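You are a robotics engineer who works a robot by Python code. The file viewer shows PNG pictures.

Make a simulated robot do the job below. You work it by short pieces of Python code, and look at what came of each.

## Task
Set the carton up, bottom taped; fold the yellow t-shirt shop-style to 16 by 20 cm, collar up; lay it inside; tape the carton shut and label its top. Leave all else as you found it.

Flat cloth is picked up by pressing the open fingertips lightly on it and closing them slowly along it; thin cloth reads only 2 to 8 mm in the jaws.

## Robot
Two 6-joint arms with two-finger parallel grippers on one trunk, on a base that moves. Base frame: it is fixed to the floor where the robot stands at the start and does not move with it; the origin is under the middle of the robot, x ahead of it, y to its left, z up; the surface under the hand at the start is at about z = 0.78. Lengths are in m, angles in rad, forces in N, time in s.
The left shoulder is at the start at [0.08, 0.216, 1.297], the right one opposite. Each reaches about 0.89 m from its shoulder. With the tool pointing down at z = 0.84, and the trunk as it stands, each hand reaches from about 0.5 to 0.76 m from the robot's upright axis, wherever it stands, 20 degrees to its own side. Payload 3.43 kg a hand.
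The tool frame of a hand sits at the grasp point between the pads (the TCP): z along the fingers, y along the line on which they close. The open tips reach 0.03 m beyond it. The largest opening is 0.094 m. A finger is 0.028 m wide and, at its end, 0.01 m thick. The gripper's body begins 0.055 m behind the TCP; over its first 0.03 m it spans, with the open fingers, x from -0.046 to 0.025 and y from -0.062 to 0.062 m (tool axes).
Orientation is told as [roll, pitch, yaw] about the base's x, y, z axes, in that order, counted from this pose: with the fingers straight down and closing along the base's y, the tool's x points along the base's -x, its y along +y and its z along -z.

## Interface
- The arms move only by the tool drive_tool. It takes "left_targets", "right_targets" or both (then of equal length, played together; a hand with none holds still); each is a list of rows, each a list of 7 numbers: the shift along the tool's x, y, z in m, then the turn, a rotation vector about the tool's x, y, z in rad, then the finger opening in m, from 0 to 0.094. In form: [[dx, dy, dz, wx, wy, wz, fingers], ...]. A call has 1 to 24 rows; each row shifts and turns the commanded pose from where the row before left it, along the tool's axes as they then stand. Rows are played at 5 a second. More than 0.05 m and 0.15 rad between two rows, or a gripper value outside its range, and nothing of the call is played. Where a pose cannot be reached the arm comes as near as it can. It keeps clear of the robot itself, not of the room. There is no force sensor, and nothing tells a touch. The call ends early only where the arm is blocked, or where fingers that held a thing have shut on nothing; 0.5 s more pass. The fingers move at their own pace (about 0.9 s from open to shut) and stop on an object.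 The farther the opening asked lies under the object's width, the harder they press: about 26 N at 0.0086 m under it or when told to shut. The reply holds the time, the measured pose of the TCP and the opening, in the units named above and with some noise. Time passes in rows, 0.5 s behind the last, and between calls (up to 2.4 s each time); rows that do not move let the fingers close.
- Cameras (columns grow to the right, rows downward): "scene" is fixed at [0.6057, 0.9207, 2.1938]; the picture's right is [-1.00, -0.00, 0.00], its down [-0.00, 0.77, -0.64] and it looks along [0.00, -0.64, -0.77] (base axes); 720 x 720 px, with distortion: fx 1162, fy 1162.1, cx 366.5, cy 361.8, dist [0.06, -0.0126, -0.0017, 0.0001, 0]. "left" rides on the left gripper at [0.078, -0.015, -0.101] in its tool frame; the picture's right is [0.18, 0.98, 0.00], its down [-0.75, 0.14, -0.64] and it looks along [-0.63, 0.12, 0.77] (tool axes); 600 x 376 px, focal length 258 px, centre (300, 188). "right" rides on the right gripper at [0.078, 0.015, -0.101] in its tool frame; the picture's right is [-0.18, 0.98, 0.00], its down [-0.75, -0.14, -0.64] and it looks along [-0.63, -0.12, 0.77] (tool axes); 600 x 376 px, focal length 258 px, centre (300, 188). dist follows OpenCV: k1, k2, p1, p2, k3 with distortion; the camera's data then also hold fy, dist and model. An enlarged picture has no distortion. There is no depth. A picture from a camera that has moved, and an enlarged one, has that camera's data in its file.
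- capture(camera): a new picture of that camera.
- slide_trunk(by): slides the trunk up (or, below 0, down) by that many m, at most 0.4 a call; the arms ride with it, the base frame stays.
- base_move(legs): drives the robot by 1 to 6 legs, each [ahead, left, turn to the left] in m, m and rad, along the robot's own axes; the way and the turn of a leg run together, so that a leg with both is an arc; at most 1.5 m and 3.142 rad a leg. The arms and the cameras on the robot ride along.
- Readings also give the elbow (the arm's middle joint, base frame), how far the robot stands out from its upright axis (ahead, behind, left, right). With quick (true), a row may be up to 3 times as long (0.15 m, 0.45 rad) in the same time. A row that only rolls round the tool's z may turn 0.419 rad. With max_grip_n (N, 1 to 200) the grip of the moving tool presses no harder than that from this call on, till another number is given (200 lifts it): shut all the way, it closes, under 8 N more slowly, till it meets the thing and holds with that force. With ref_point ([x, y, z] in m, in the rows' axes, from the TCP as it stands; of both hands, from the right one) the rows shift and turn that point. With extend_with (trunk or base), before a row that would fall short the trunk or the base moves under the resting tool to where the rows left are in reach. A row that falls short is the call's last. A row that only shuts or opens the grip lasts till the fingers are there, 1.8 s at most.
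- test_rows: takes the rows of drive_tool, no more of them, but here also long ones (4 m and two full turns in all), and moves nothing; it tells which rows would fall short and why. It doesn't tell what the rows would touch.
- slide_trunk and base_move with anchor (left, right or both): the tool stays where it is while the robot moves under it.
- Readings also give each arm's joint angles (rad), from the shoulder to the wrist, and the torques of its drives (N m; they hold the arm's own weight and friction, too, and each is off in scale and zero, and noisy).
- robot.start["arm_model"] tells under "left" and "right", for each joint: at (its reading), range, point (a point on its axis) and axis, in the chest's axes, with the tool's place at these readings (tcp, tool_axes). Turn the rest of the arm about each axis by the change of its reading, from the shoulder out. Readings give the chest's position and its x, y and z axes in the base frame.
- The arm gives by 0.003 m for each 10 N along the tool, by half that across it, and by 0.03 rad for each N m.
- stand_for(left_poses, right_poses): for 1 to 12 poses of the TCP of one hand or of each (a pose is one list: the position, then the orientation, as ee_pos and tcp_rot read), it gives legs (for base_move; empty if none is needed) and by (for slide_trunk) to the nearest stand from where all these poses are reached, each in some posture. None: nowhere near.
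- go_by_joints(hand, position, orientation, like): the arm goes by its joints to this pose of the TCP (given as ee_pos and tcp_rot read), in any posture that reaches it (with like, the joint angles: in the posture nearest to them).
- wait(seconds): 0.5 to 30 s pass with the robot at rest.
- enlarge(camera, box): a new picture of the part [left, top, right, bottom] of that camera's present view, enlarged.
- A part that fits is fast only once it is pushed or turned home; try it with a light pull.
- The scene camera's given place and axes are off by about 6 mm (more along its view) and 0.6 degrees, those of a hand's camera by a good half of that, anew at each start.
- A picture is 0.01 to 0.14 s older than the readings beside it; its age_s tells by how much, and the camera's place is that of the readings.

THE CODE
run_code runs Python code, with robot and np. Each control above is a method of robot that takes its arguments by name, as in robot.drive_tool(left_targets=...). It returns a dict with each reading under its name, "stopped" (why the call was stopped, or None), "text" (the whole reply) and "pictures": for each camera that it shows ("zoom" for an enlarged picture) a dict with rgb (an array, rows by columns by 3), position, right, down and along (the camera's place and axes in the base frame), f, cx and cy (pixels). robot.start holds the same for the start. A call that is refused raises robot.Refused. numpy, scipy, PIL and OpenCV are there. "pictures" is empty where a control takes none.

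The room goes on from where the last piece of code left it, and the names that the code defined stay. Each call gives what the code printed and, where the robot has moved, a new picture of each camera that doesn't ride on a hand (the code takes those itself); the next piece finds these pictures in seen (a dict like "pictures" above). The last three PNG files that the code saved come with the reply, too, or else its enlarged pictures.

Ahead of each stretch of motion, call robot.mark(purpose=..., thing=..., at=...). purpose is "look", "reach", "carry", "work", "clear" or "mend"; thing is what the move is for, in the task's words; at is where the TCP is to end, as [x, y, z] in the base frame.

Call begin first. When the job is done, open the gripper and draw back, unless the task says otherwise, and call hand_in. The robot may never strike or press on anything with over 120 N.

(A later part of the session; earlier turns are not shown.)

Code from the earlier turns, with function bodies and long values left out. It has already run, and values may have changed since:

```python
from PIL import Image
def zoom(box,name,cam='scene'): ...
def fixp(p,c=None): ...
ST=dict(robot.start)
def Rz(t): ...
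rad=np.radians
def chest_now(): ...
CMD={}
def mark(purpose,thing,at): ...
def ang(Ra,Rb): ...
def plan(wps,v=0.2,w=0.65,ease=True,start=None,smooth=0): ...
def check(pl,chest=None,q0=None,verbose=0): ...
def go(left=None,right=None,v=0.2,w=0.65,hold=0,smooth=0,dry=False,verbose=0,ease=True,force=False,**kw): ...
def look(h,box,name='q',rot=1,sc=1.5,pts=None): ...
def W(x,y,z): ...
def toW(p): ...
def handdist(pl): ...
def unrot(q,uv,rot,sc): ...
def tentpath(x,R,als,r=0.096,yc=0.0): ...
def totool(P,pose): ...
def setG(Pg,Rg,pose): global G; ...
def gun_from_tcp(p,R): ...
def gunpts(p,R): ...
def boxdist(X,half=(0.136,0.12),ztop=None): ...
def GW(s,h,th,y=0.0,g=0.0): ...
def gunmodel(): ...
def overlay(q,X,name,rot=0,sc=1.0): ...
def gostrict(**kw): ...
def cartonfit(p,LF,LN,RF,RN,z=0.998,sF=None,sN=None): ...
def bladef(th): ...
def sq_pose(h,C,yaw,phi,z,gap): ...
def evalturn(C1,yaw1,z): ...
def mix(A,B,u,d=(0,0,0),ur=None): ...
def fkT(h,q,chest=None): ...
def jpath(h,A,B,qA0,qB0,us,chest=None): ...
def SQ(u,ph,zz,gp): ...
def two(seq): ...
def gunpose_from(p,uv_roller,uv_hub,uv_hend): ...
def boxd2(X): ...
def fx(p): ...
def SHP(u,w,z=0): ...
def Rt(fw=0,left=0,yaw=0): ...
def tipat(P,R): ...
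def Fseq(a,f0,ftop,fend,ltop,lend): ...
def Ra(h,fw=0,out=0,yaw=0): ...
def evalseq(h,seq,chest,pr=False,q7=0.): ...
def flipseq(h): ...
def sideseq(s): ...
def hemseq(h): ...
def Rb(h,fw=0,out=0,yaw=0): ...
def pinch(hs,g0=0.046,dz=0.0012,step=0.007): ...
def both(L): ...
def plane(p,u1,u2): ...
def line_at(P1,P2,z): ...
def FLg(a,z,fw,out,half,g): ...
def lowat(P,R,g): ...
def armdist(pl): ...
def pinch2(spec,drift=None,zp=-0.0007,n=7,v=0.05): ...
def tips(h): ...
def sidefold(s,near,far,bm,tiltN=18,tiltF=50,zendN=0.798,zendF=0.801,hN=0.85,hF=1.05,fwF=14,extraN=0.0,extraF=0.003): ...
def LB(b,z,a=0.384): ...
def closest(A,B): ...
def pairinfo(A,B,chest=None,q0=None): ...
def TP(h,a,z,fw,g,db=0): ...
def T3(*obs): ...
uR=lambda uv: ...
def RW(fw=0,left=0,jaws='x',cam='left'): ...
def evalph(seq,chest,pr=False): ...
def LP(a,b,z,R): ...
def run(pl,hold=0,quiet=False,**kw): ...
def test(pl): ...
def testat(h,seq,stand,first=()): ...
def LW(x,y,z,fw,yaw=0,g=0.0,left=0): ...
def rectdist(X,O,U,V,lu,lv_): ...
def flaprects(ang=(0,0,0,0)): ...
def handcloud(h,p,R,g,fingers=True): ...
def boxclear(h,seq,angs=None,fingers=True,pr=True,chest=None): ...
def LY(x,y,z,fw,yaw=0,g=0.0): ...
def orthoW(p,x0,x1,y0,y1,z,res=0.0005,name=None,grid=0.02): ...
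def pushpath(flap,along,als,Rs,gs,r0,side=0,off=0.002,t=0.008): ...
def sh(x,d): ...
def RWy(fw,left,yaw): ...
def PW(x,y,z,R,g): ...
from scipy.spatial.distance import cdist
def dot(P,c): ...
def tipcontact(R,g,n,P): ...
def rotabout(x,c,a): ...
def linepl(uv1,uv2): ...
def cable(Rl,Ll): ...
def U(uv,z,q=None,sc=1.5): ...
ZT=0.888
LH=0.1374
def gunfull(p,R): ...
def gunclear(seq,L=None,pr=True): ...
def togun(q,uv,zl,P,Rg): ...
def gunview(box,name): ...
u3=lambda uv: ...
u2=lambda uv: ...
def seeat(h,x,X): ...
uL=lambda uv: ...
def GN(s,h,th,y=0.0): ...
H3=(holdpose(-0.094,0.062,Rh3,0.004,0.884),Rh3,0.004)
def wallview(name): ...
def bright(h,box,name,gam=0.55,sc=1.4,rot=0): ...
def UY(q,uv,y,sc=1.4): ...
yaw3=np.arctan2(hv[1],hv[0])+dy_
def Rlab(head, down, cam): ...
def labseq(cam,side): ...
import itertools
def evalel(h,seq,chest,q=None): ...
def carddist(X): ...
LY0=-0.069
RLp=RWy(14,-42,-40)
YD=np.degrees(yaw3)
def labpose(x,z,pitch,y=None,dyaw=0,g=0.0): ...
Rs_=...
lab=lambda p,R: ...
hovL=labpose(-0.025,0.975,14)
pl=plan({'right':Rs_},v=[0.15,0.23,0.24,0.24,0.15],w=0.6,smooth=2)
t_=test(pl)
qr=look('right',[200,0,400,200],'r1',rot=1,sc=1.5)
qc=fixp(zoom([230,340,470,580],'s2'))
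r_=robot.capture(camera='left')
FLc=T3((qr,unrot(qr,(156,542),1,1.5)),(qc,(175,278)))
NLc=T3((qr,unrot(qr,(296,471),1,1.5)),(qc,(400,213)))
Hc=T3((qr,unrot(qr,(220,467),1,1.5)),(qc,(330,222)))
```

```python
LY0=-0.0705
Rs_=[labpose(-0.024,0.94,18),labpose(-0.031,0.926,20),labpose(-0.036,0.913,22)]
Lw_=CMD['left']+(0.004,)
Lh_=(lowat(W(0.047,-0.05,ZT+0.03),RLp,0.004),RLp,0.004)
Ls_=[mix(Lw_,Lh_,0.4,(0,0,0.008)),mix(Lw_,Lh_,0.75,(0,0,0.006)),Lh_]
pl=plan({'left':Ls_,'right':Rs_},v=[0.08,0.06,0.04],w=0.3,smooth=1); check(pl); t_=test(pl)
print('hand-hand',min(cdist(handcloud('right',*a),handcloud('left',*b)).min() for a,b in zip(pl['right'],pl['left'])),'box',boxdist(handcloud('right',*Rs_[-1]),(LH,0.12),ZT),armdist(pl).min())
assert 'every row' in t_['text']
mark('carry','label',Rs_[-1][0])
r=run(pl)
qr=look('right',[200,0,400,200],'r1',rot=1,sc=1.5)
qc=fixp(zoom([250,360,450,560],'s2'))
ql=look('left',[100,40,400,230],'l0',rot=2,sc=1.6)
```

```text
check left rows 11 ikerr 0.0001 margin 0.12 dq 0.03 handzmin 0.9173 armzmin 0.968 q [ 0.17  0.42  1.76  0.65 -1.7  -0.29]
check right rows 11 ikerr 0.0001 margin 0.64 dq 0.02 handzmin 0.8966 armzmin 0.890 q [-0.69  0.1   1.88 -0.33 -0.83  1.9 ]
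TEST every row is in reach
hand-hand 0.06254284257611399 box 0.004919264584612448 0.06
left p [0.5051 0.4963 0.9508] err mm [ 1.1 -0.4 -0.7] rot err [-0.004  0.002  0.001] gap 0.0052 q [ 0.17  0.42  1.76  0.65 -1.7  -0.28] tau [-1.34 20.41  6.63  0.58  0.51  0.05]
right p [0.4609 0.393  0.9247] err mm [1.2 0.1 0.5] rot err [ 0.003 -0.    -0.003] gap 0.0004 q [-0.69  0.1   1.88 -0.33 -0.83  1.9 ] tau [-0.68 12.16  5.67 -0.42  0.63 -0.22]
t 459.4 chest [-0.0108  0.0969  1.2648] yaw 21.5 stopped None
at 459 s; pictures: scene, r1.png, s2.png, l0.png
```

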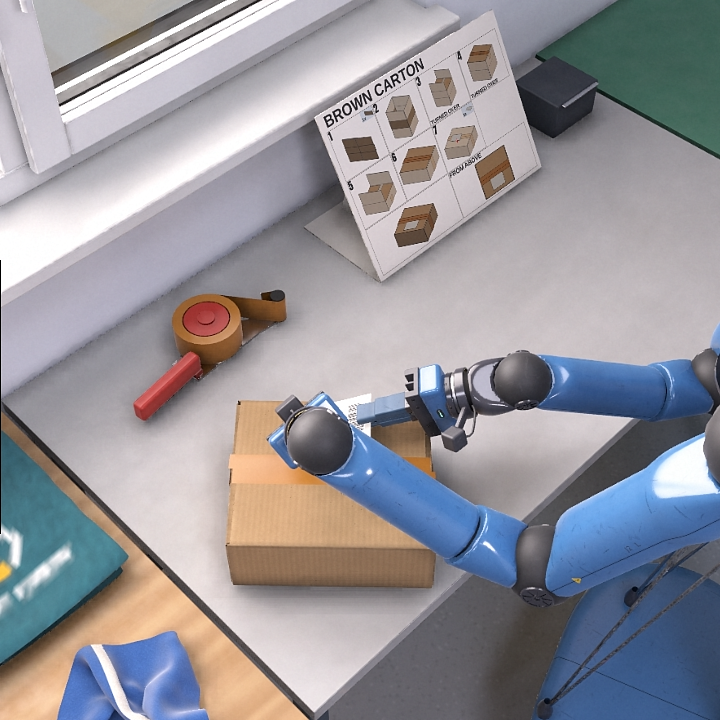

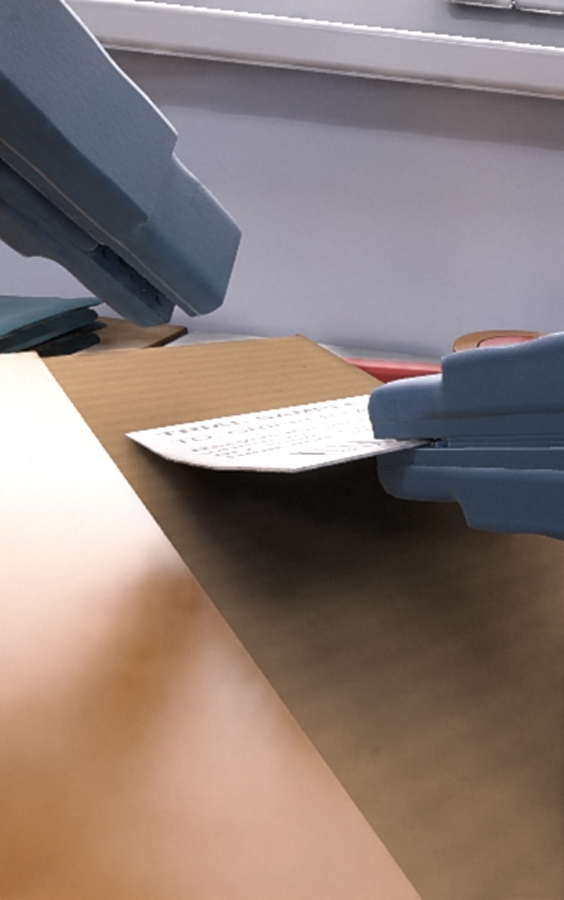

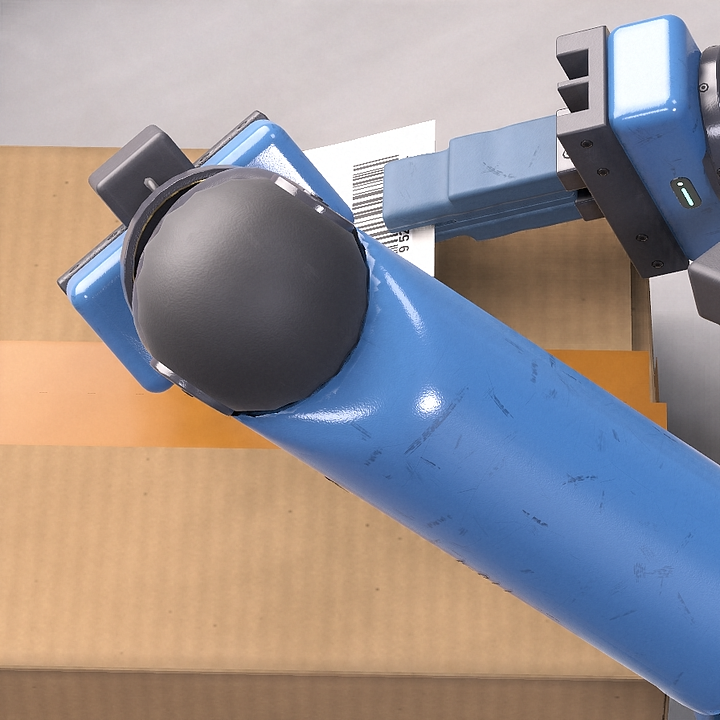

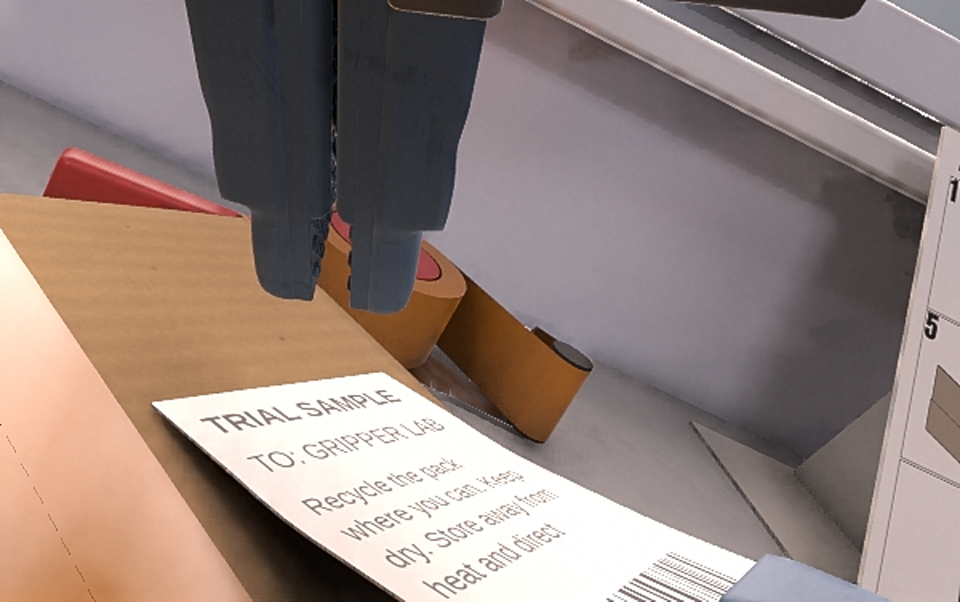

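```python
FLc=T3((qr,unrot(qr,(125,434),1,1.5)),(ql,unrot(ql,(152,402),2,1.6))); print(toW(FLc[0]).round(4),FLc[1])
for z_ in (0.888,0.886): print(z_,U(np.array(unrot(ql,(152,402),2,1.6)),z_,ql,1).round(4),U(np.array(unrot(ql,(382,373),2,1.6)),z_,ql,1).round(4),U(np.array(unrot(qr,(125,434),1,1.5)),z_,qr,1).round(4))
def cornerat(P,R,g=0.004):
    C=np.array([[x,y,0.029] for x in(-0.012,0.012) for y in(-g/2-0.006,g/2+0.006)])@R.T
    k=C[:,2]<C[:,2].min()+0.0015; return (np.array(P)-np.r_[C[k].mean(0)[:2],C[:,2].min()],R,g)
Lt=cornerat(W(0.044,LY0,ZT),RLp); print(toW(Lt[0]+0.03*RLp[:,2]).round(4),toW(tips('left')).round(4))
print('hand-hand',cdist(handcloud('right',*Rs_[-1][:2],0.015),handcloud('left',*Lt)).min(),'body zmin',handcloud('left',*Lt,fingers=False)[:,2].min())
print(toW(H3[0]+0.03*H3[1][:,2]).round(4), toW(cornerat(W(-0.094,0.062,ZT),H3[1])[0]).round(4),toW(H3[0]).round(4))
```

```text
[ 0.0558 -0.0332  0.8855] [0. 0.]
0.888 [ 0.0533 -0.0303  0.888 ] [ 0.0539 -0.1026  0.888 ] [ 0.0498 -0.0319  0.888 ]
0.886 [ 0.0553 -0.0326  0.886 ] [ 0.0559 -0.1064  0.886 ] [ 0.0545 -0.0329  0.886 ]
[ 0.0459 -0.0815  0.8972] [ 0.047  -0.05    0.9299]
hand-hand 0.03333132060439162 body zmin 0.9234887695580337
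[-0.0904  0.0543  0.8894] [-0.0884  0.0814  0.9133] [-0.0974  0.0766  0.9082]
at 459 s; pictures: none, as the robot has not moved
```

```python
qk=look('right',[275,35,325,115],'r1',rot=1,sc=2)
Lt0=cornerat(W(0.043,LY0,0.895),RLp); Lt=cornerat(W(0.043,LY0,0.883),RLp)
mark('work','label: press its far end down',Lt[0])
r=go(left=[Lt0,Lt],v=[0.07,0.03],hold=1)
qr=look('right',[200,0,400,200],'r2',rot=1,sc=1.5)
ql=look('left',[100,40,400,230],'l0',rot=2,sc=1.6)
```

```text
check left rows 6 ikerr 0.0001 margin 0.32 dq 0.03 handzmin 0.8797 armzmin 0.933 q [ 0.1   0.39  1.67  0.62 -1.58 -0.31]
left p [0.5259 0.4737 0.9181] err mm [0.8 0.3 4.2] rot err [-0.001 -0.008  0.001] gap 0.0043 q [ 0.1   0.39  1.68  0.62 -1.58 -0.3 ] tau [-0.18 12.27  3.64 -0.83  0.02 -0.01]
right p [0.4616 0.3936 0.9239] err mm [ 1.9  0.7 -0.3] rot err [ 0.    -0.    -0.005] gap 0.0004 q [-0.68  0.11  1.87 -0.33 -0.83  1.9 ] tau [-0.97 12.33  6.44 -0.42  0.73 -0.13]
t 461.0 chest [-0.0115  0.0967  1.2649] yaw 21.5 stopped None
at 461 s; pictures: scene, r1.png, r2.png, l0.png
```

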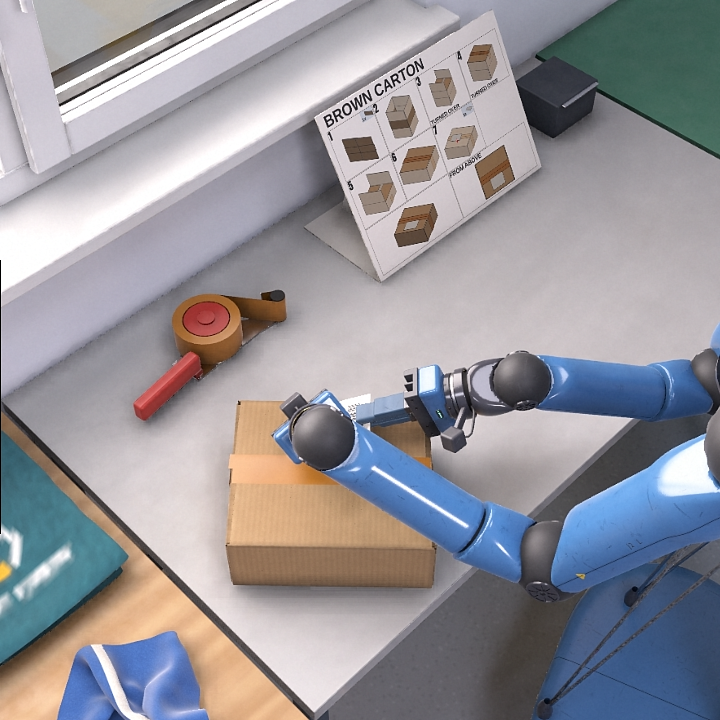

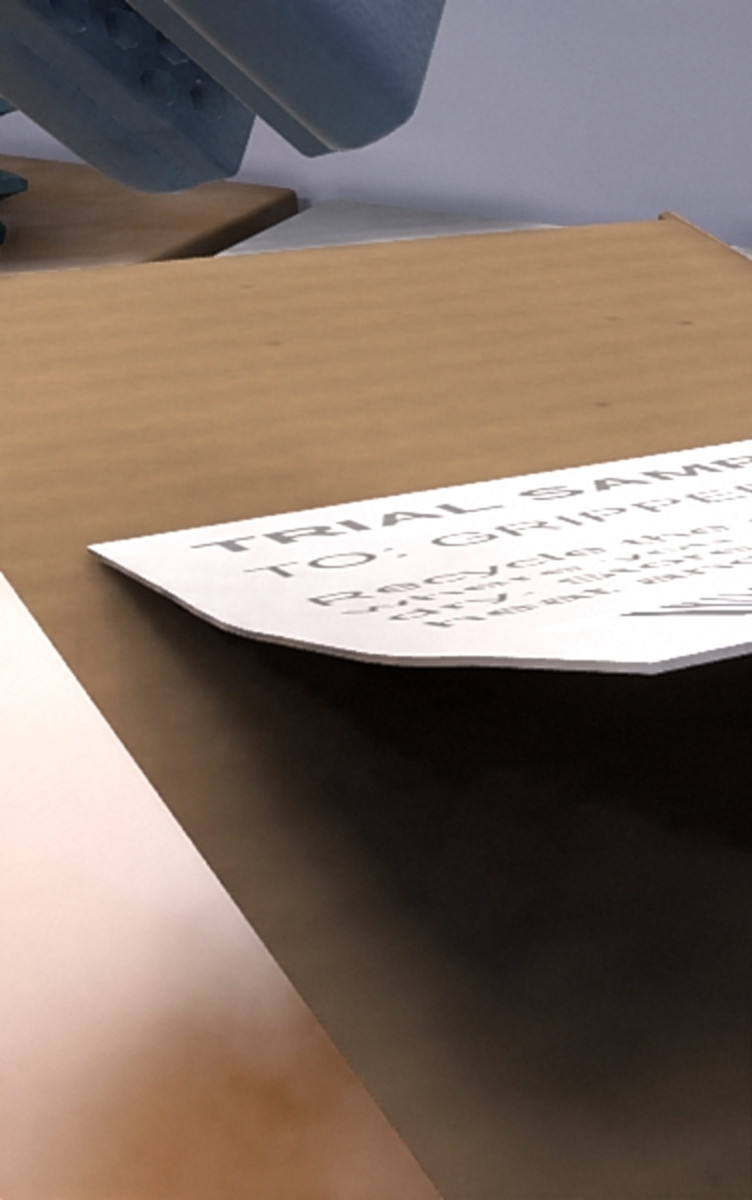

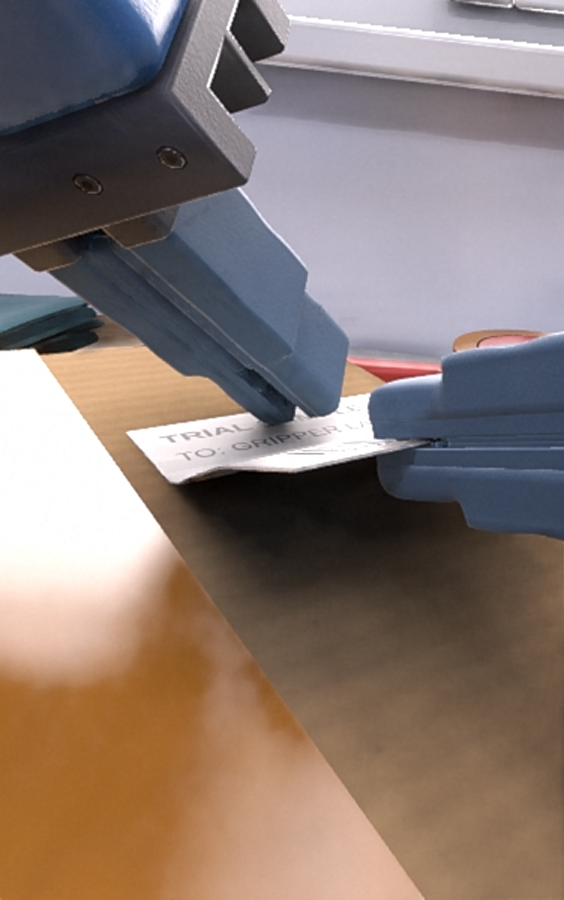

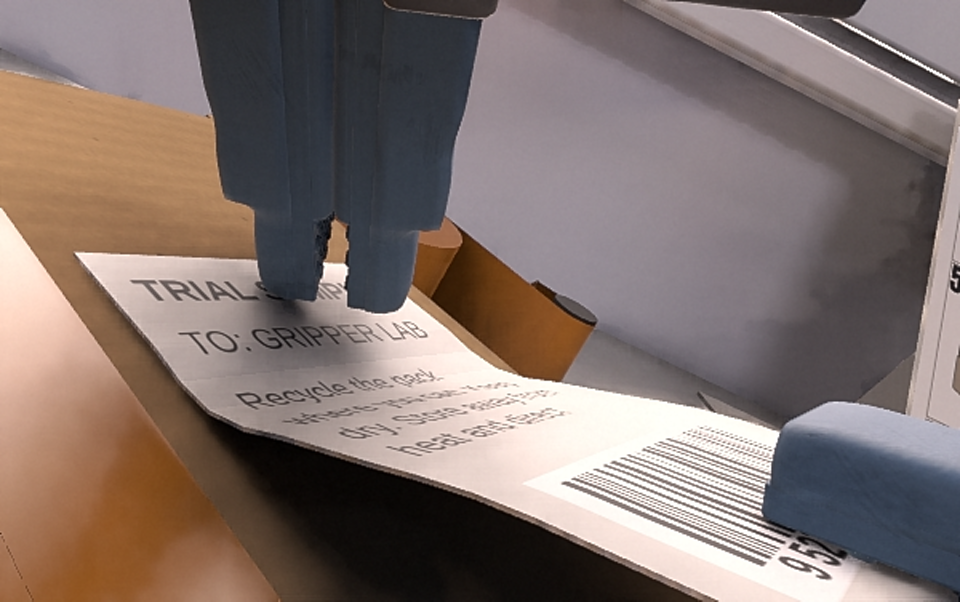

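```python
o0=labpose(-0.036,0.913,22,g=0.014); o1=labpose(-0.07,0.913,22,g=0.014); o2=labpose(-0.105,0.945,24,y=-0.095,dyaw=-3,g=0.014)
restR=(np.array([0.50,0.13,1.0]),Rlab(25,30,1),0.03)
pl=plan({'right':[o1,o2,restR]},v=[0.06,0.12,0.22],w=0.6,smooth=1); pl['right']=[o0]+pl['right']; check(pl); t_=test(pl)
print('hand-hand',min(cdist(handcloud('right',*a),handcloud('left',*Lt)).min() for a in pl['right']),'box',min(boxdist(handcloud('right',*a),(LH,0.12),ZT) for a in pl['right']))
assert 'every row' in t_['text']
mark('clear','label',restR[0])
r=run({'right':[o0]},quiet=True)
r=run({'right':pl['right'][1:]})
qc=fixp(zoom([250,360,450,560],'s2'))
ql=look('left',[40,0,400,225],'l0',rot=2,sc=1.6)
```

```text
check right rows 12 ikerr 0.0001 margin 0.06 dq 0.11 handzmin 0.8966 armzmin 0.888 q [-0.21 -0.13  2.5  -0.13 -1.33  1.67]
TEST every row is in reach
hand-hand 0.029379316008762278 box 0.004919264584612448
left p [0.5259 0.4734 0.918 ] err mm [0.8 0.1 4.1] rot err [ 0.004 -0.009  0.002] gap 0.0047 q [ 0.1   0.39  1.68  0.62 -1.57 -0.31] tau [-0.57 13.67  3.87 -0.37 -0.2   0.08]
right p [0.5005 0.1291 1.0006] err mm [ 0.5 -0.9  0.6] rot err [ 0.003 -0.001  0.   ] gap 0.029 q [-0.2  -0.13  2.5  -0.13 -1.33  1.67] tau [-0.81  6.83  4.01 -0.37  0.58 -0.04]
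t 465.2 chest [-0.012   0.096   1.2648] yaw 21.5 stopped None
at 465 s; pictures: scene, s2.png, l0.png
```

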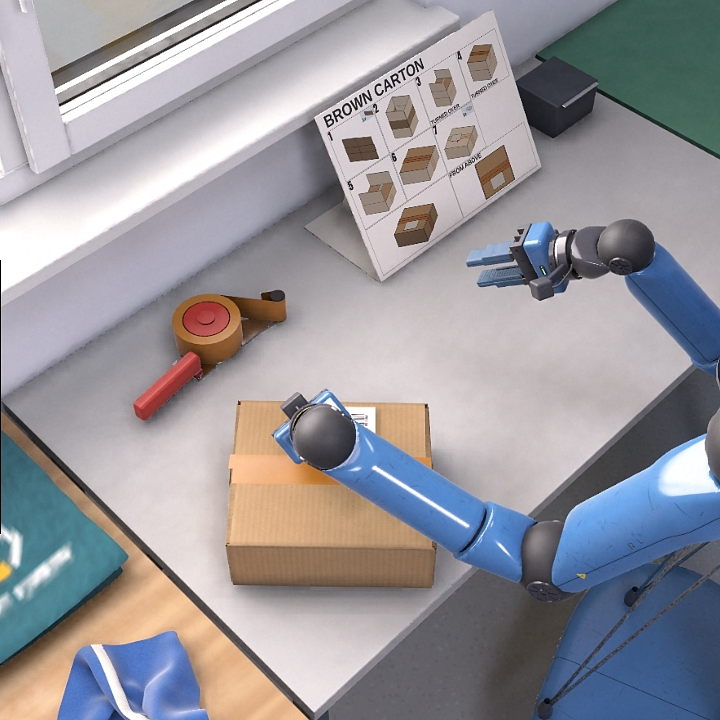

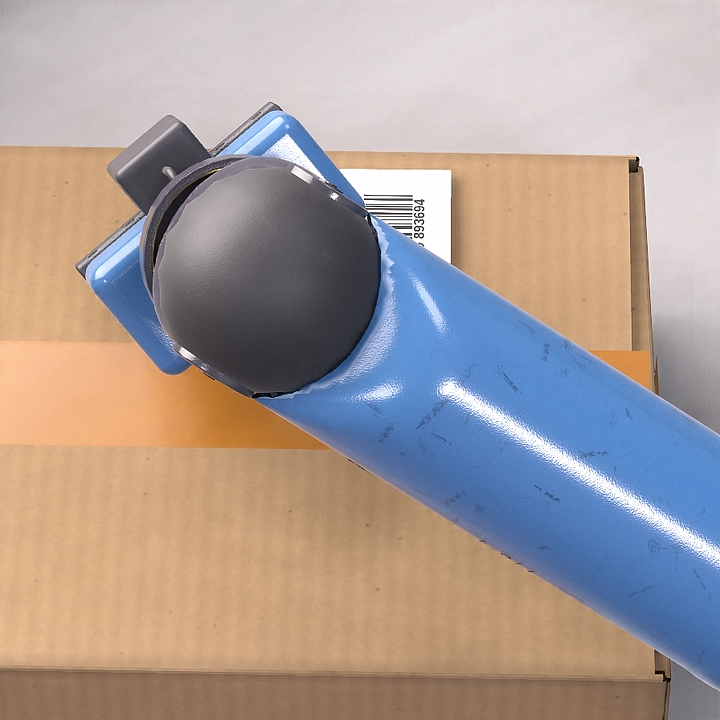

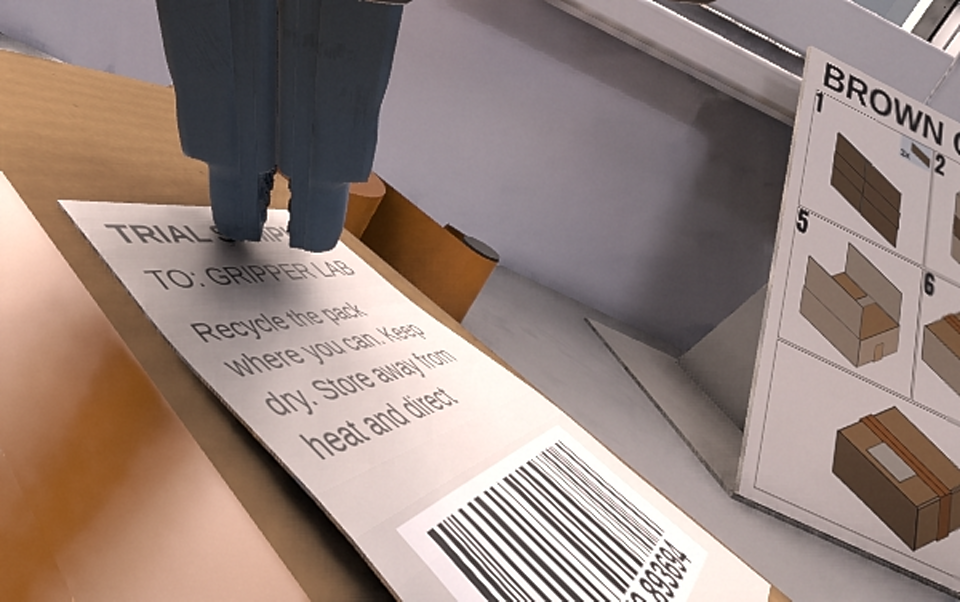

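```python
C=lambda x,z,y=LY0: cornerat(W(x,y,z),RLp)
def dab(x0,x1,y0=LY0,y1=LY0,z=0.8835):
    rows=[C(x0,0.889,y0),C(x0*0.85+x1*0.15,0.896,y0*0.85+y1*0.15),C((x0+x1)/2,0.90,(y0+y1)/2),C(x0*0.1+x1*0.9,0.897,y0*0.1+y1*0.9),C(x1,0.891,y1),C(x1,0.8865,y1),C(x1,z,y1),C(x1,z,y1),C(x1,z,y1)]
    return rows
pl={'left':dab(0.043,0.0)+dab(0.0,-0.042)}; check(pl); t_=test(pl)
assert 'every row' in t_['text']
mark('work','label: press it down flat',pl['left'][-1][0])
r=run(pl)
ql=look('left',[100,20,460,245],'l0',rot=2,sc=1.6)
```

```text
check left rows 18 ikerr 0.0001 margin 0.35 dq 0.06 handzmin 0.8802 armzmin 0.936 q [ 0.03  0.19  1.96  0.58 -1.62 -0.21]
TEST every row is in reach
left p [0.4665 0.4121 0.9182] err mm [ 0.6 -0.3  3.8] rot err [ 0.003 -0.007  0.002] gap 0.0049 q [ 0.03  0.19  1.98  0.58 -1.62 -0.2 ] tau [-0.76 10.37  4.46 -0.03 -0.11  0.01]
right p [0.5008 0.1301 1.0001] err mm [0.8 0.1 0.1] rot err [ 0.001 -0.002 -0.002] gap 0.029 q [-0.21 -0.13  2.5  -0.13 -1.33  1.68] tau [-0.77  6.23  5.04 -0.34  0.61 -0.13]
t 468.9 chest [-0.0118  0.0964  1.2649] yaw 21.5 stopped None
at 469 s; pictures: scene, l0.png
```

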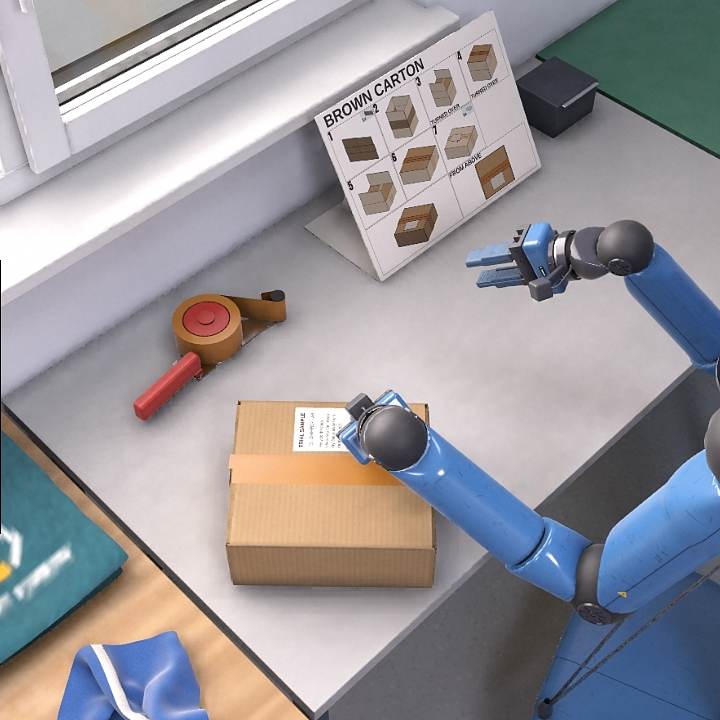

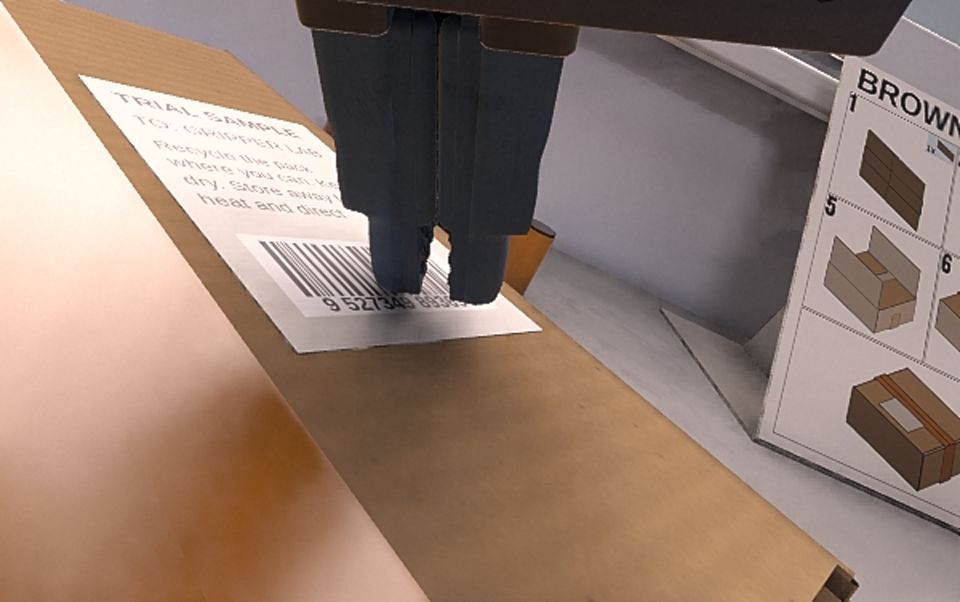

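```python
up1=C(-0.042,0.893); up2=C(-0.05,0.925,LY0+0.02); up2=(up2[0],up2[1],0.012)
mark('clear','label',up2[0])
r=go(left=[up1,up2],v=[0.04,0.1])
ql=look('left',[180,0,420,150],'l0',rot=2,sc=1.6)
qr=look('right',[200,0,400,130],'r1',rot=1,sc=1.5)
```

```text
check left rows 5 ikerr 0.0001 margin 0.25 dq 0.04 handzmin 0.8833 armzmin 0.957 q [ 0.08  0.22  2.08  0.61 -1.76 -0.15]
left p [0.4468 0.4198 0.9556] err mm [ 0.8 -0.8 -0.3] rot err [-0.002  0.001  0.004] gap 0.0122 q [ 0.07  0.22  2.09  0.61 -1.76 -0.15] tau [-0.93 16.22  6.51  0.53  0.53  0.01]
right p [0.5013 0.1304 1.    ] err mm [1.3 0.4 0. ] rot err [ 0.001 -0.002 -0.002] gap 0.029 q [-0.21 -0.13  2.5  -0.13 -1.33  1.68] tau [-0.72  6.21  4.58 -0.34  0.66 -0.1 ]
t 470.4 chest [-0.0111  0.0968  1.2648] yaw 21.5 stopped None
at 470 s; pictures: scene, l0.png, r1.png
```

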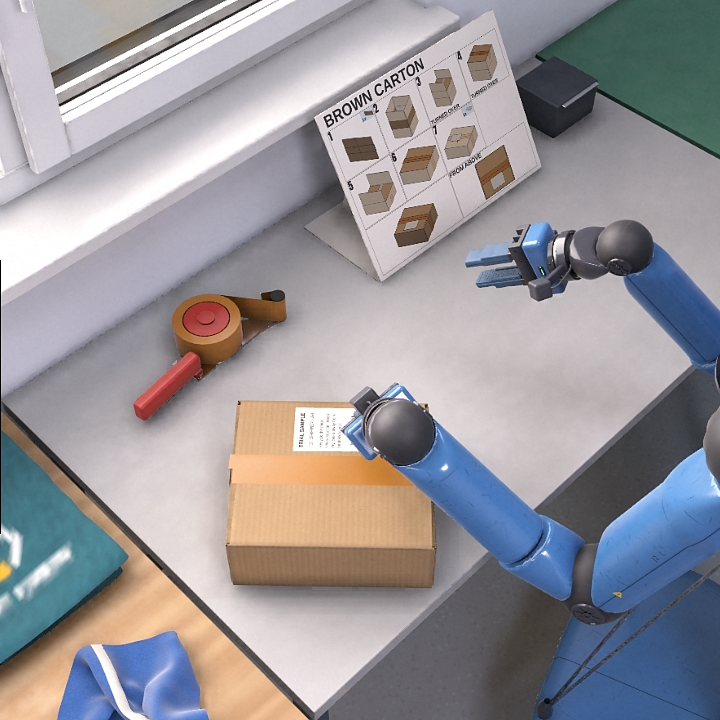

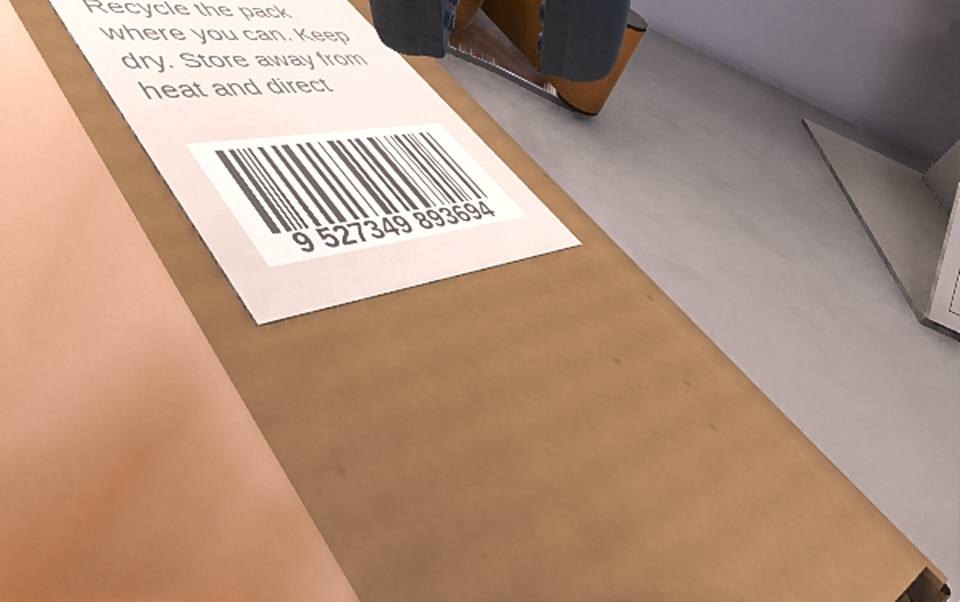

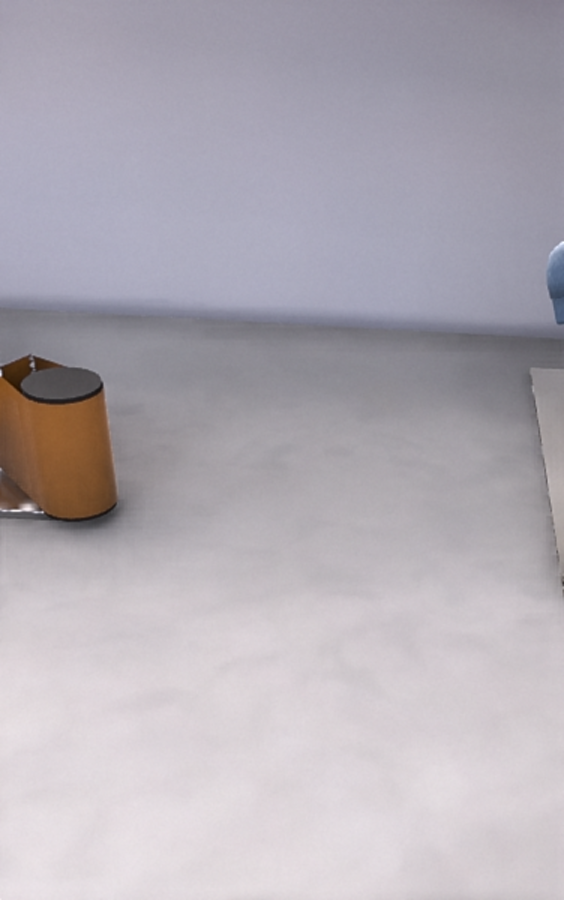

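```python
Rrest=Rz(rad(10))@RWy(35,-38,-40)
restL=(np.array([0.30,0.36,1.03]),Rrest,0.06); restR2=(restR[0]+[0,-0.02,0.01],restR[1],0.06)
pl=plan({'left':[restL],'right':[restR2]},v=0.2,w=0.6); check(pl); t_=test(pl); print(armdist(pl).min())
assert 'every row' in t_['text']
mark('clear','carton',restL[0])
r=run(pl)
qc=fixp(zoom([210,370,450,610],'s2'))
S9=robot.capture(camera='scene')['pictures']['scene']
s0=robot.start['pictures']['scene']['rgb']
Image.fromarray(np.hstack([s0,S9['rgb']])).save('cmp.png')
r_=robot.capture(camera='left'); Image.fromarray(np.rot90(r_['pictures']['left']['rgb'],2)).resize((1200,752)).save('l0.png')
```

```text
check left rows 6 ikerr 0.1285 margin 0.00 dq 0.16 handzmin 0.9273 armzmin 1.007 q [-0.2  -0.22  2.57  0.1  -1.75 -0.04]
check right rows 6 ikerr 0.0001 margin 0.02 dq 0.02 handzmin 0.9604 armzmin 0.943 q [-0.13 -0.14  2.55 -0.06 -1.36  1.62]
TEST left hand would fall short: row 4, 5, 6 (row 4: joint 3 at its end (1 is at the shoulder); short by 0.015 m and 0.035 rad; the last pose is in reach with the trunk moved by 0.15 m; with extend_with the robot looks for a place from which the rows are in reach)
0.167
Traceback (most recent call last):
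  File "code335", line 4, in <module>
    assert 'every row' in t_['text']
           ^^^^^^^^^^^^^^^^^^^^^^^^^
AssertionError
at 470 s; pictures: scene
```

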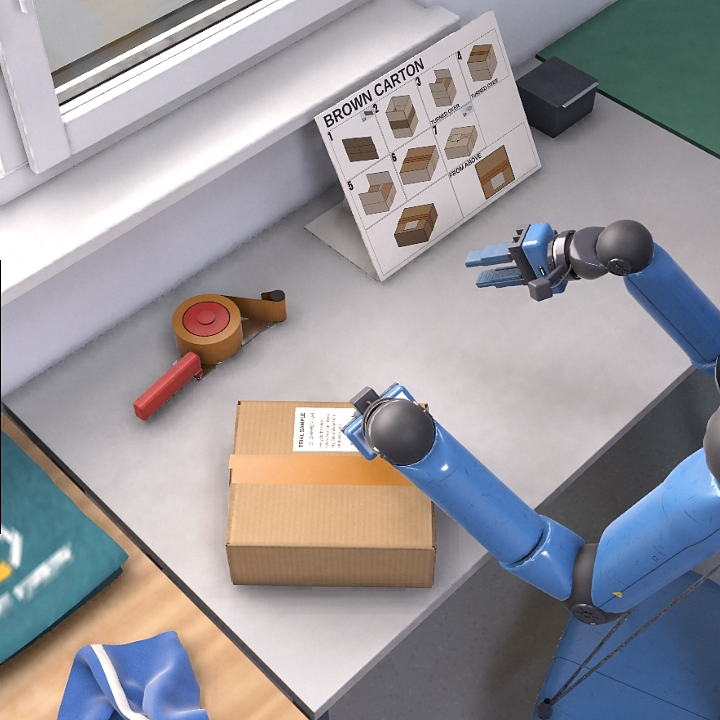

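```python
best=[]
ch_=list(chest_now()[0])+[rad(21.5)]
for a_,b_,z_ in itertools.product((0.25,0.30,0.35,0.4),(0.3,0.4,0.5,0.6),(1.0,1.05,1.1)):
    for fw,lf,yz in itertools.product((14,30,50),(-42,),(0,20)):
        R_=Rz(rad(yz))@RWy(fw,lf,-40); X=(np.array([a_,b_,z_]),R_,0.06)
        d=boxdist(handcloud('left',*X),(LH,0.12),ZT)
        if d<0.11: continue
        e=evalel('left',[X],ch_,q=np.array(ST['left_joint angles']))
        if e[0]<0.001 and e[1]>0.08 and e[2]>0.21: best.append((np.linalg.norm(X[0]-CMD['left'][0])+0.15*ang(R_,CMD['left'][1]),a_,b_,z_,fw,lf,yz,d,e[1]))
best.sort()
for b in best[:12]: print(np.round(b,3))
```

```text
[  0.149   0.4     0.4     1.05   30.    -42.      0.      0.127   0.105]
[  0.173   0.4     0.5     1.05   30.    -42.      0.      0.127   0.115]
[  0.198   0.4     0.5     1.05   30.    -42.     20.      0.127   0.159]
[  0.226   0.4     0.5     1.05   50.    -42.      0.      0.117   0.179]
[  0.239   0.4     0.5     1.05   50.    -42.     20.      0.116   0.094]
[  0.25    0.4     0.6     1.05   30.    -42.      0.      0.128   0.118]
[  0.265   0.4     0.5     1.1    50.    -42.      0.      0.166   0.131]
[  0.275   0.4     0.6     1.05   30.    -42.     20.      0.129   0.223]
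[  0.291   0.35    0.6     1.05   30.    -42.     20.      0.136   0.152]
[  0.302   0.4     0.6     1.1    30.    -42.     20.      0.178   0.095]
[  0.302   0.4     0.6     1.05   50.    -42.      0.      0.129   0.4  ]
[  0.315   0.4     0.6     1.05   50.    -42.     20.      0.124   0.273]
at 470 s; pictures: none, as the robot has not moved
```

```python
restL=(np.array([0.36,0.59,1.06]),Rz(rad(20))@RWy(32,-42,-40),0.06); restR2=(restR[0],restR[1],0.06)
pl=plan({'left':[restL],'right':[restR2]},v=0.2,w=0.6); check(pl); t_=test(pl); print(armdist(pl).min(),[round(boxdist(handcloud('left',*x),(LH,0.12),ZT),3) for x in pl['left']])
assert 'every row' in t_['text']
mark('clear','carton',restL[0])
r=run(pl)
qc=fixp(zoom([210,370,450,610],'s2'))
S9=robot.capture(camera='scene')['pictures']['scene']
s0=robot.start['pictures']['scene']['rgb']
Image.fromarray(np.hstack([s0,S9['rgb']])).save('cmp.png')
r_=robot.capture(camera='left'); Image.fromarray(np.rot90(r_['pictures']['left']['rgb'],2)).resize((1200,752)).save('l0.png')
```

```text
check left rows 7 ikerr 0.0000 margin 0.16 dq 0.07 handzmin 0.9286 armzmin 0.984 q [ 0.47  0.3   2.34  0.57 -1.85 -0.22]
check right rows 7 ikerr 0.0000 margin 0.06 dq 0.00 handzmin 0.9504 armzmin 0.942 q [-0.21 -0.14  2.5  -0.13 -1.33  1.68]
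TEST every row is in reach
0.215 [np.float64(0.041), np.float64(0.058), np.float64(0.075), np.float64(0.093), np.float64(0.111), np.float64(0.131), np.float64(0.143)]
left p [0.361  0.5898 1.0595] err mm [ 1.  -0.2 -0.5] rot err [ 0.001  0.002 -0.003] gap 0.0605 q [ 0.47  0.3   2.34  0.57 -1.85 -0.22] tau [-1.06 15.84  5.24  0.33  0.69  0.06]
right p [0.5008 0.1301 1.0007] err mm [0.8 0.1 0.7] rot err [ 0.001 -0.002  0.   ] gap 0.0608 q [-0.21 -0.13  2.51 -0.13 -1.33  1.68] tau [-0.34  6.05  4.43 -0.23  0.6  -0.23]
t 473.3 chest [-0.0109  0.097   1.2648] yaw 21.5 stopped None
at 473 s; pictures: scene, s2.png, cmp.png, l0.png
```

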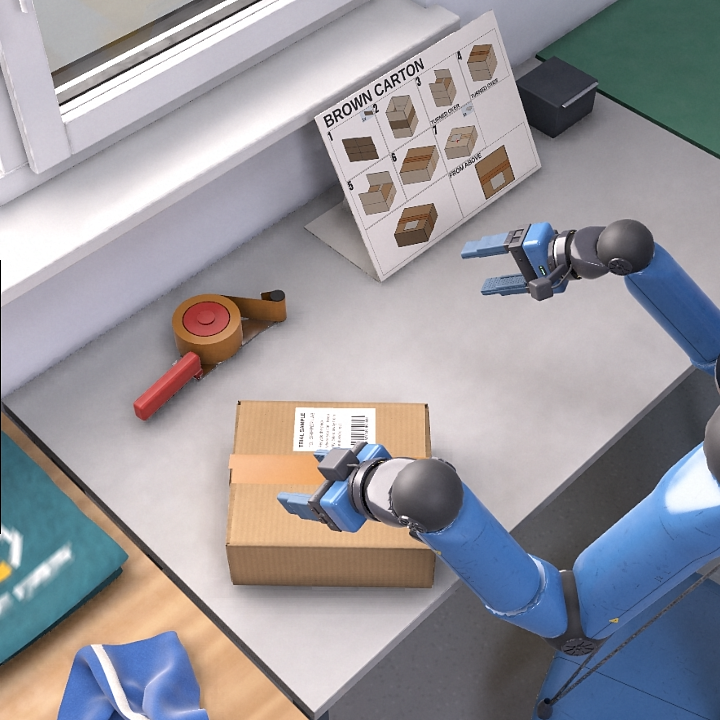

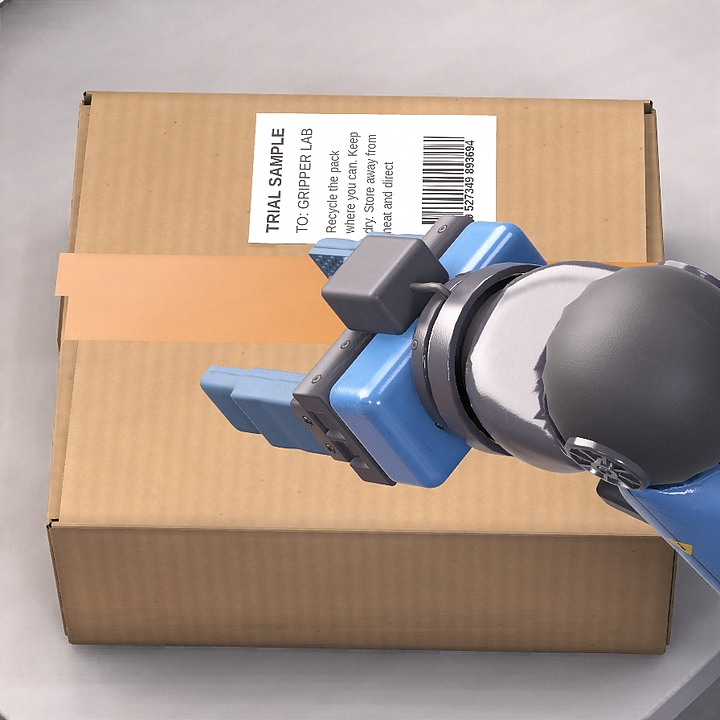

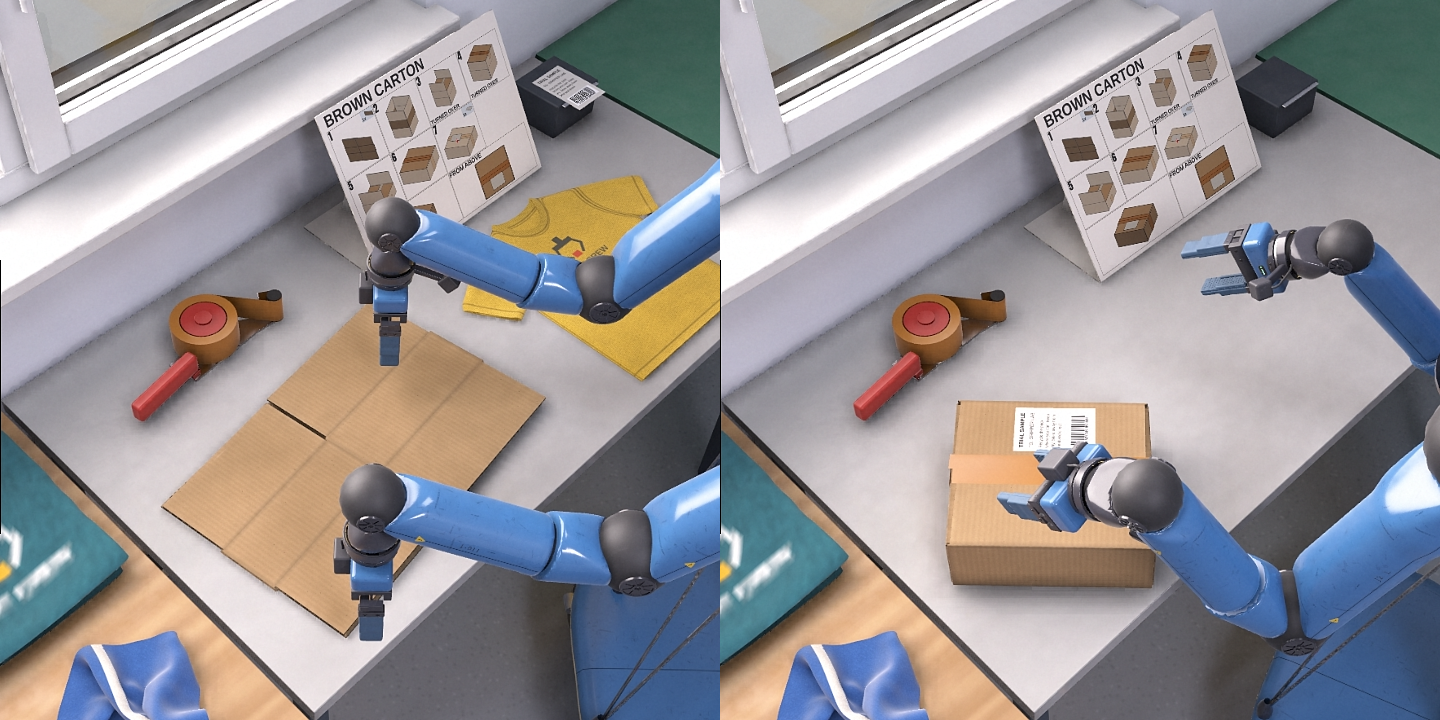

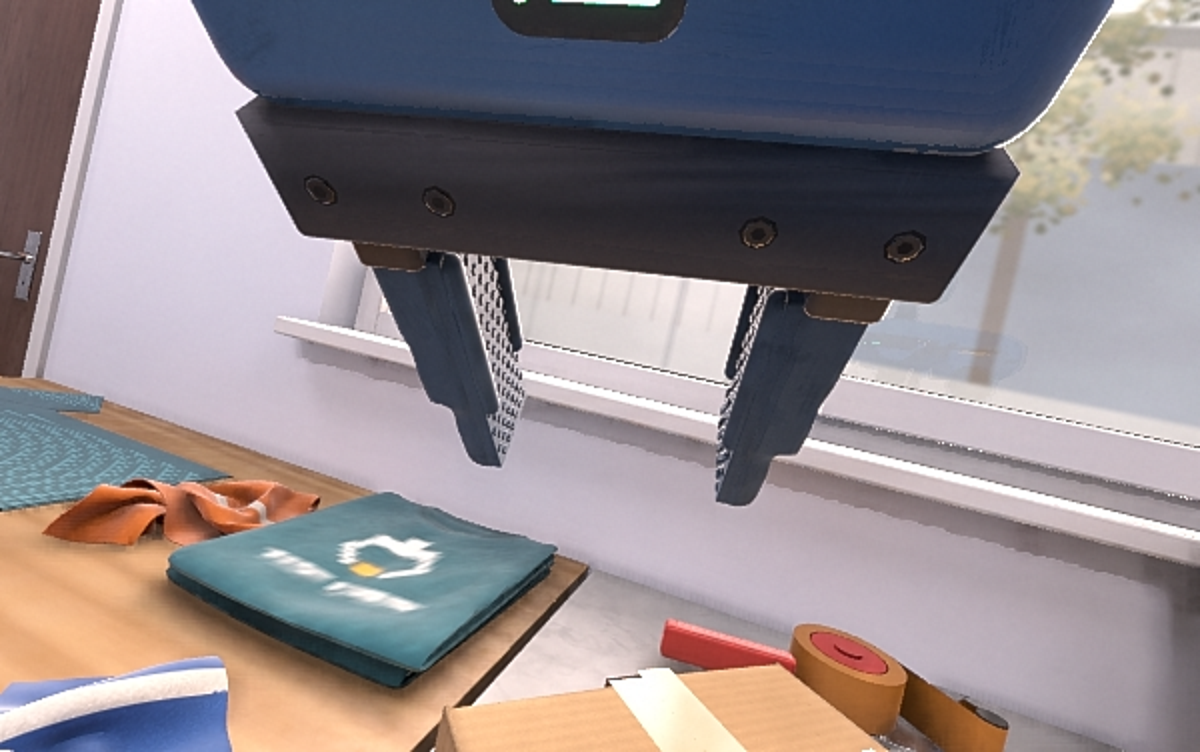

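Request:
hand_in()

```text
Handed in.
```

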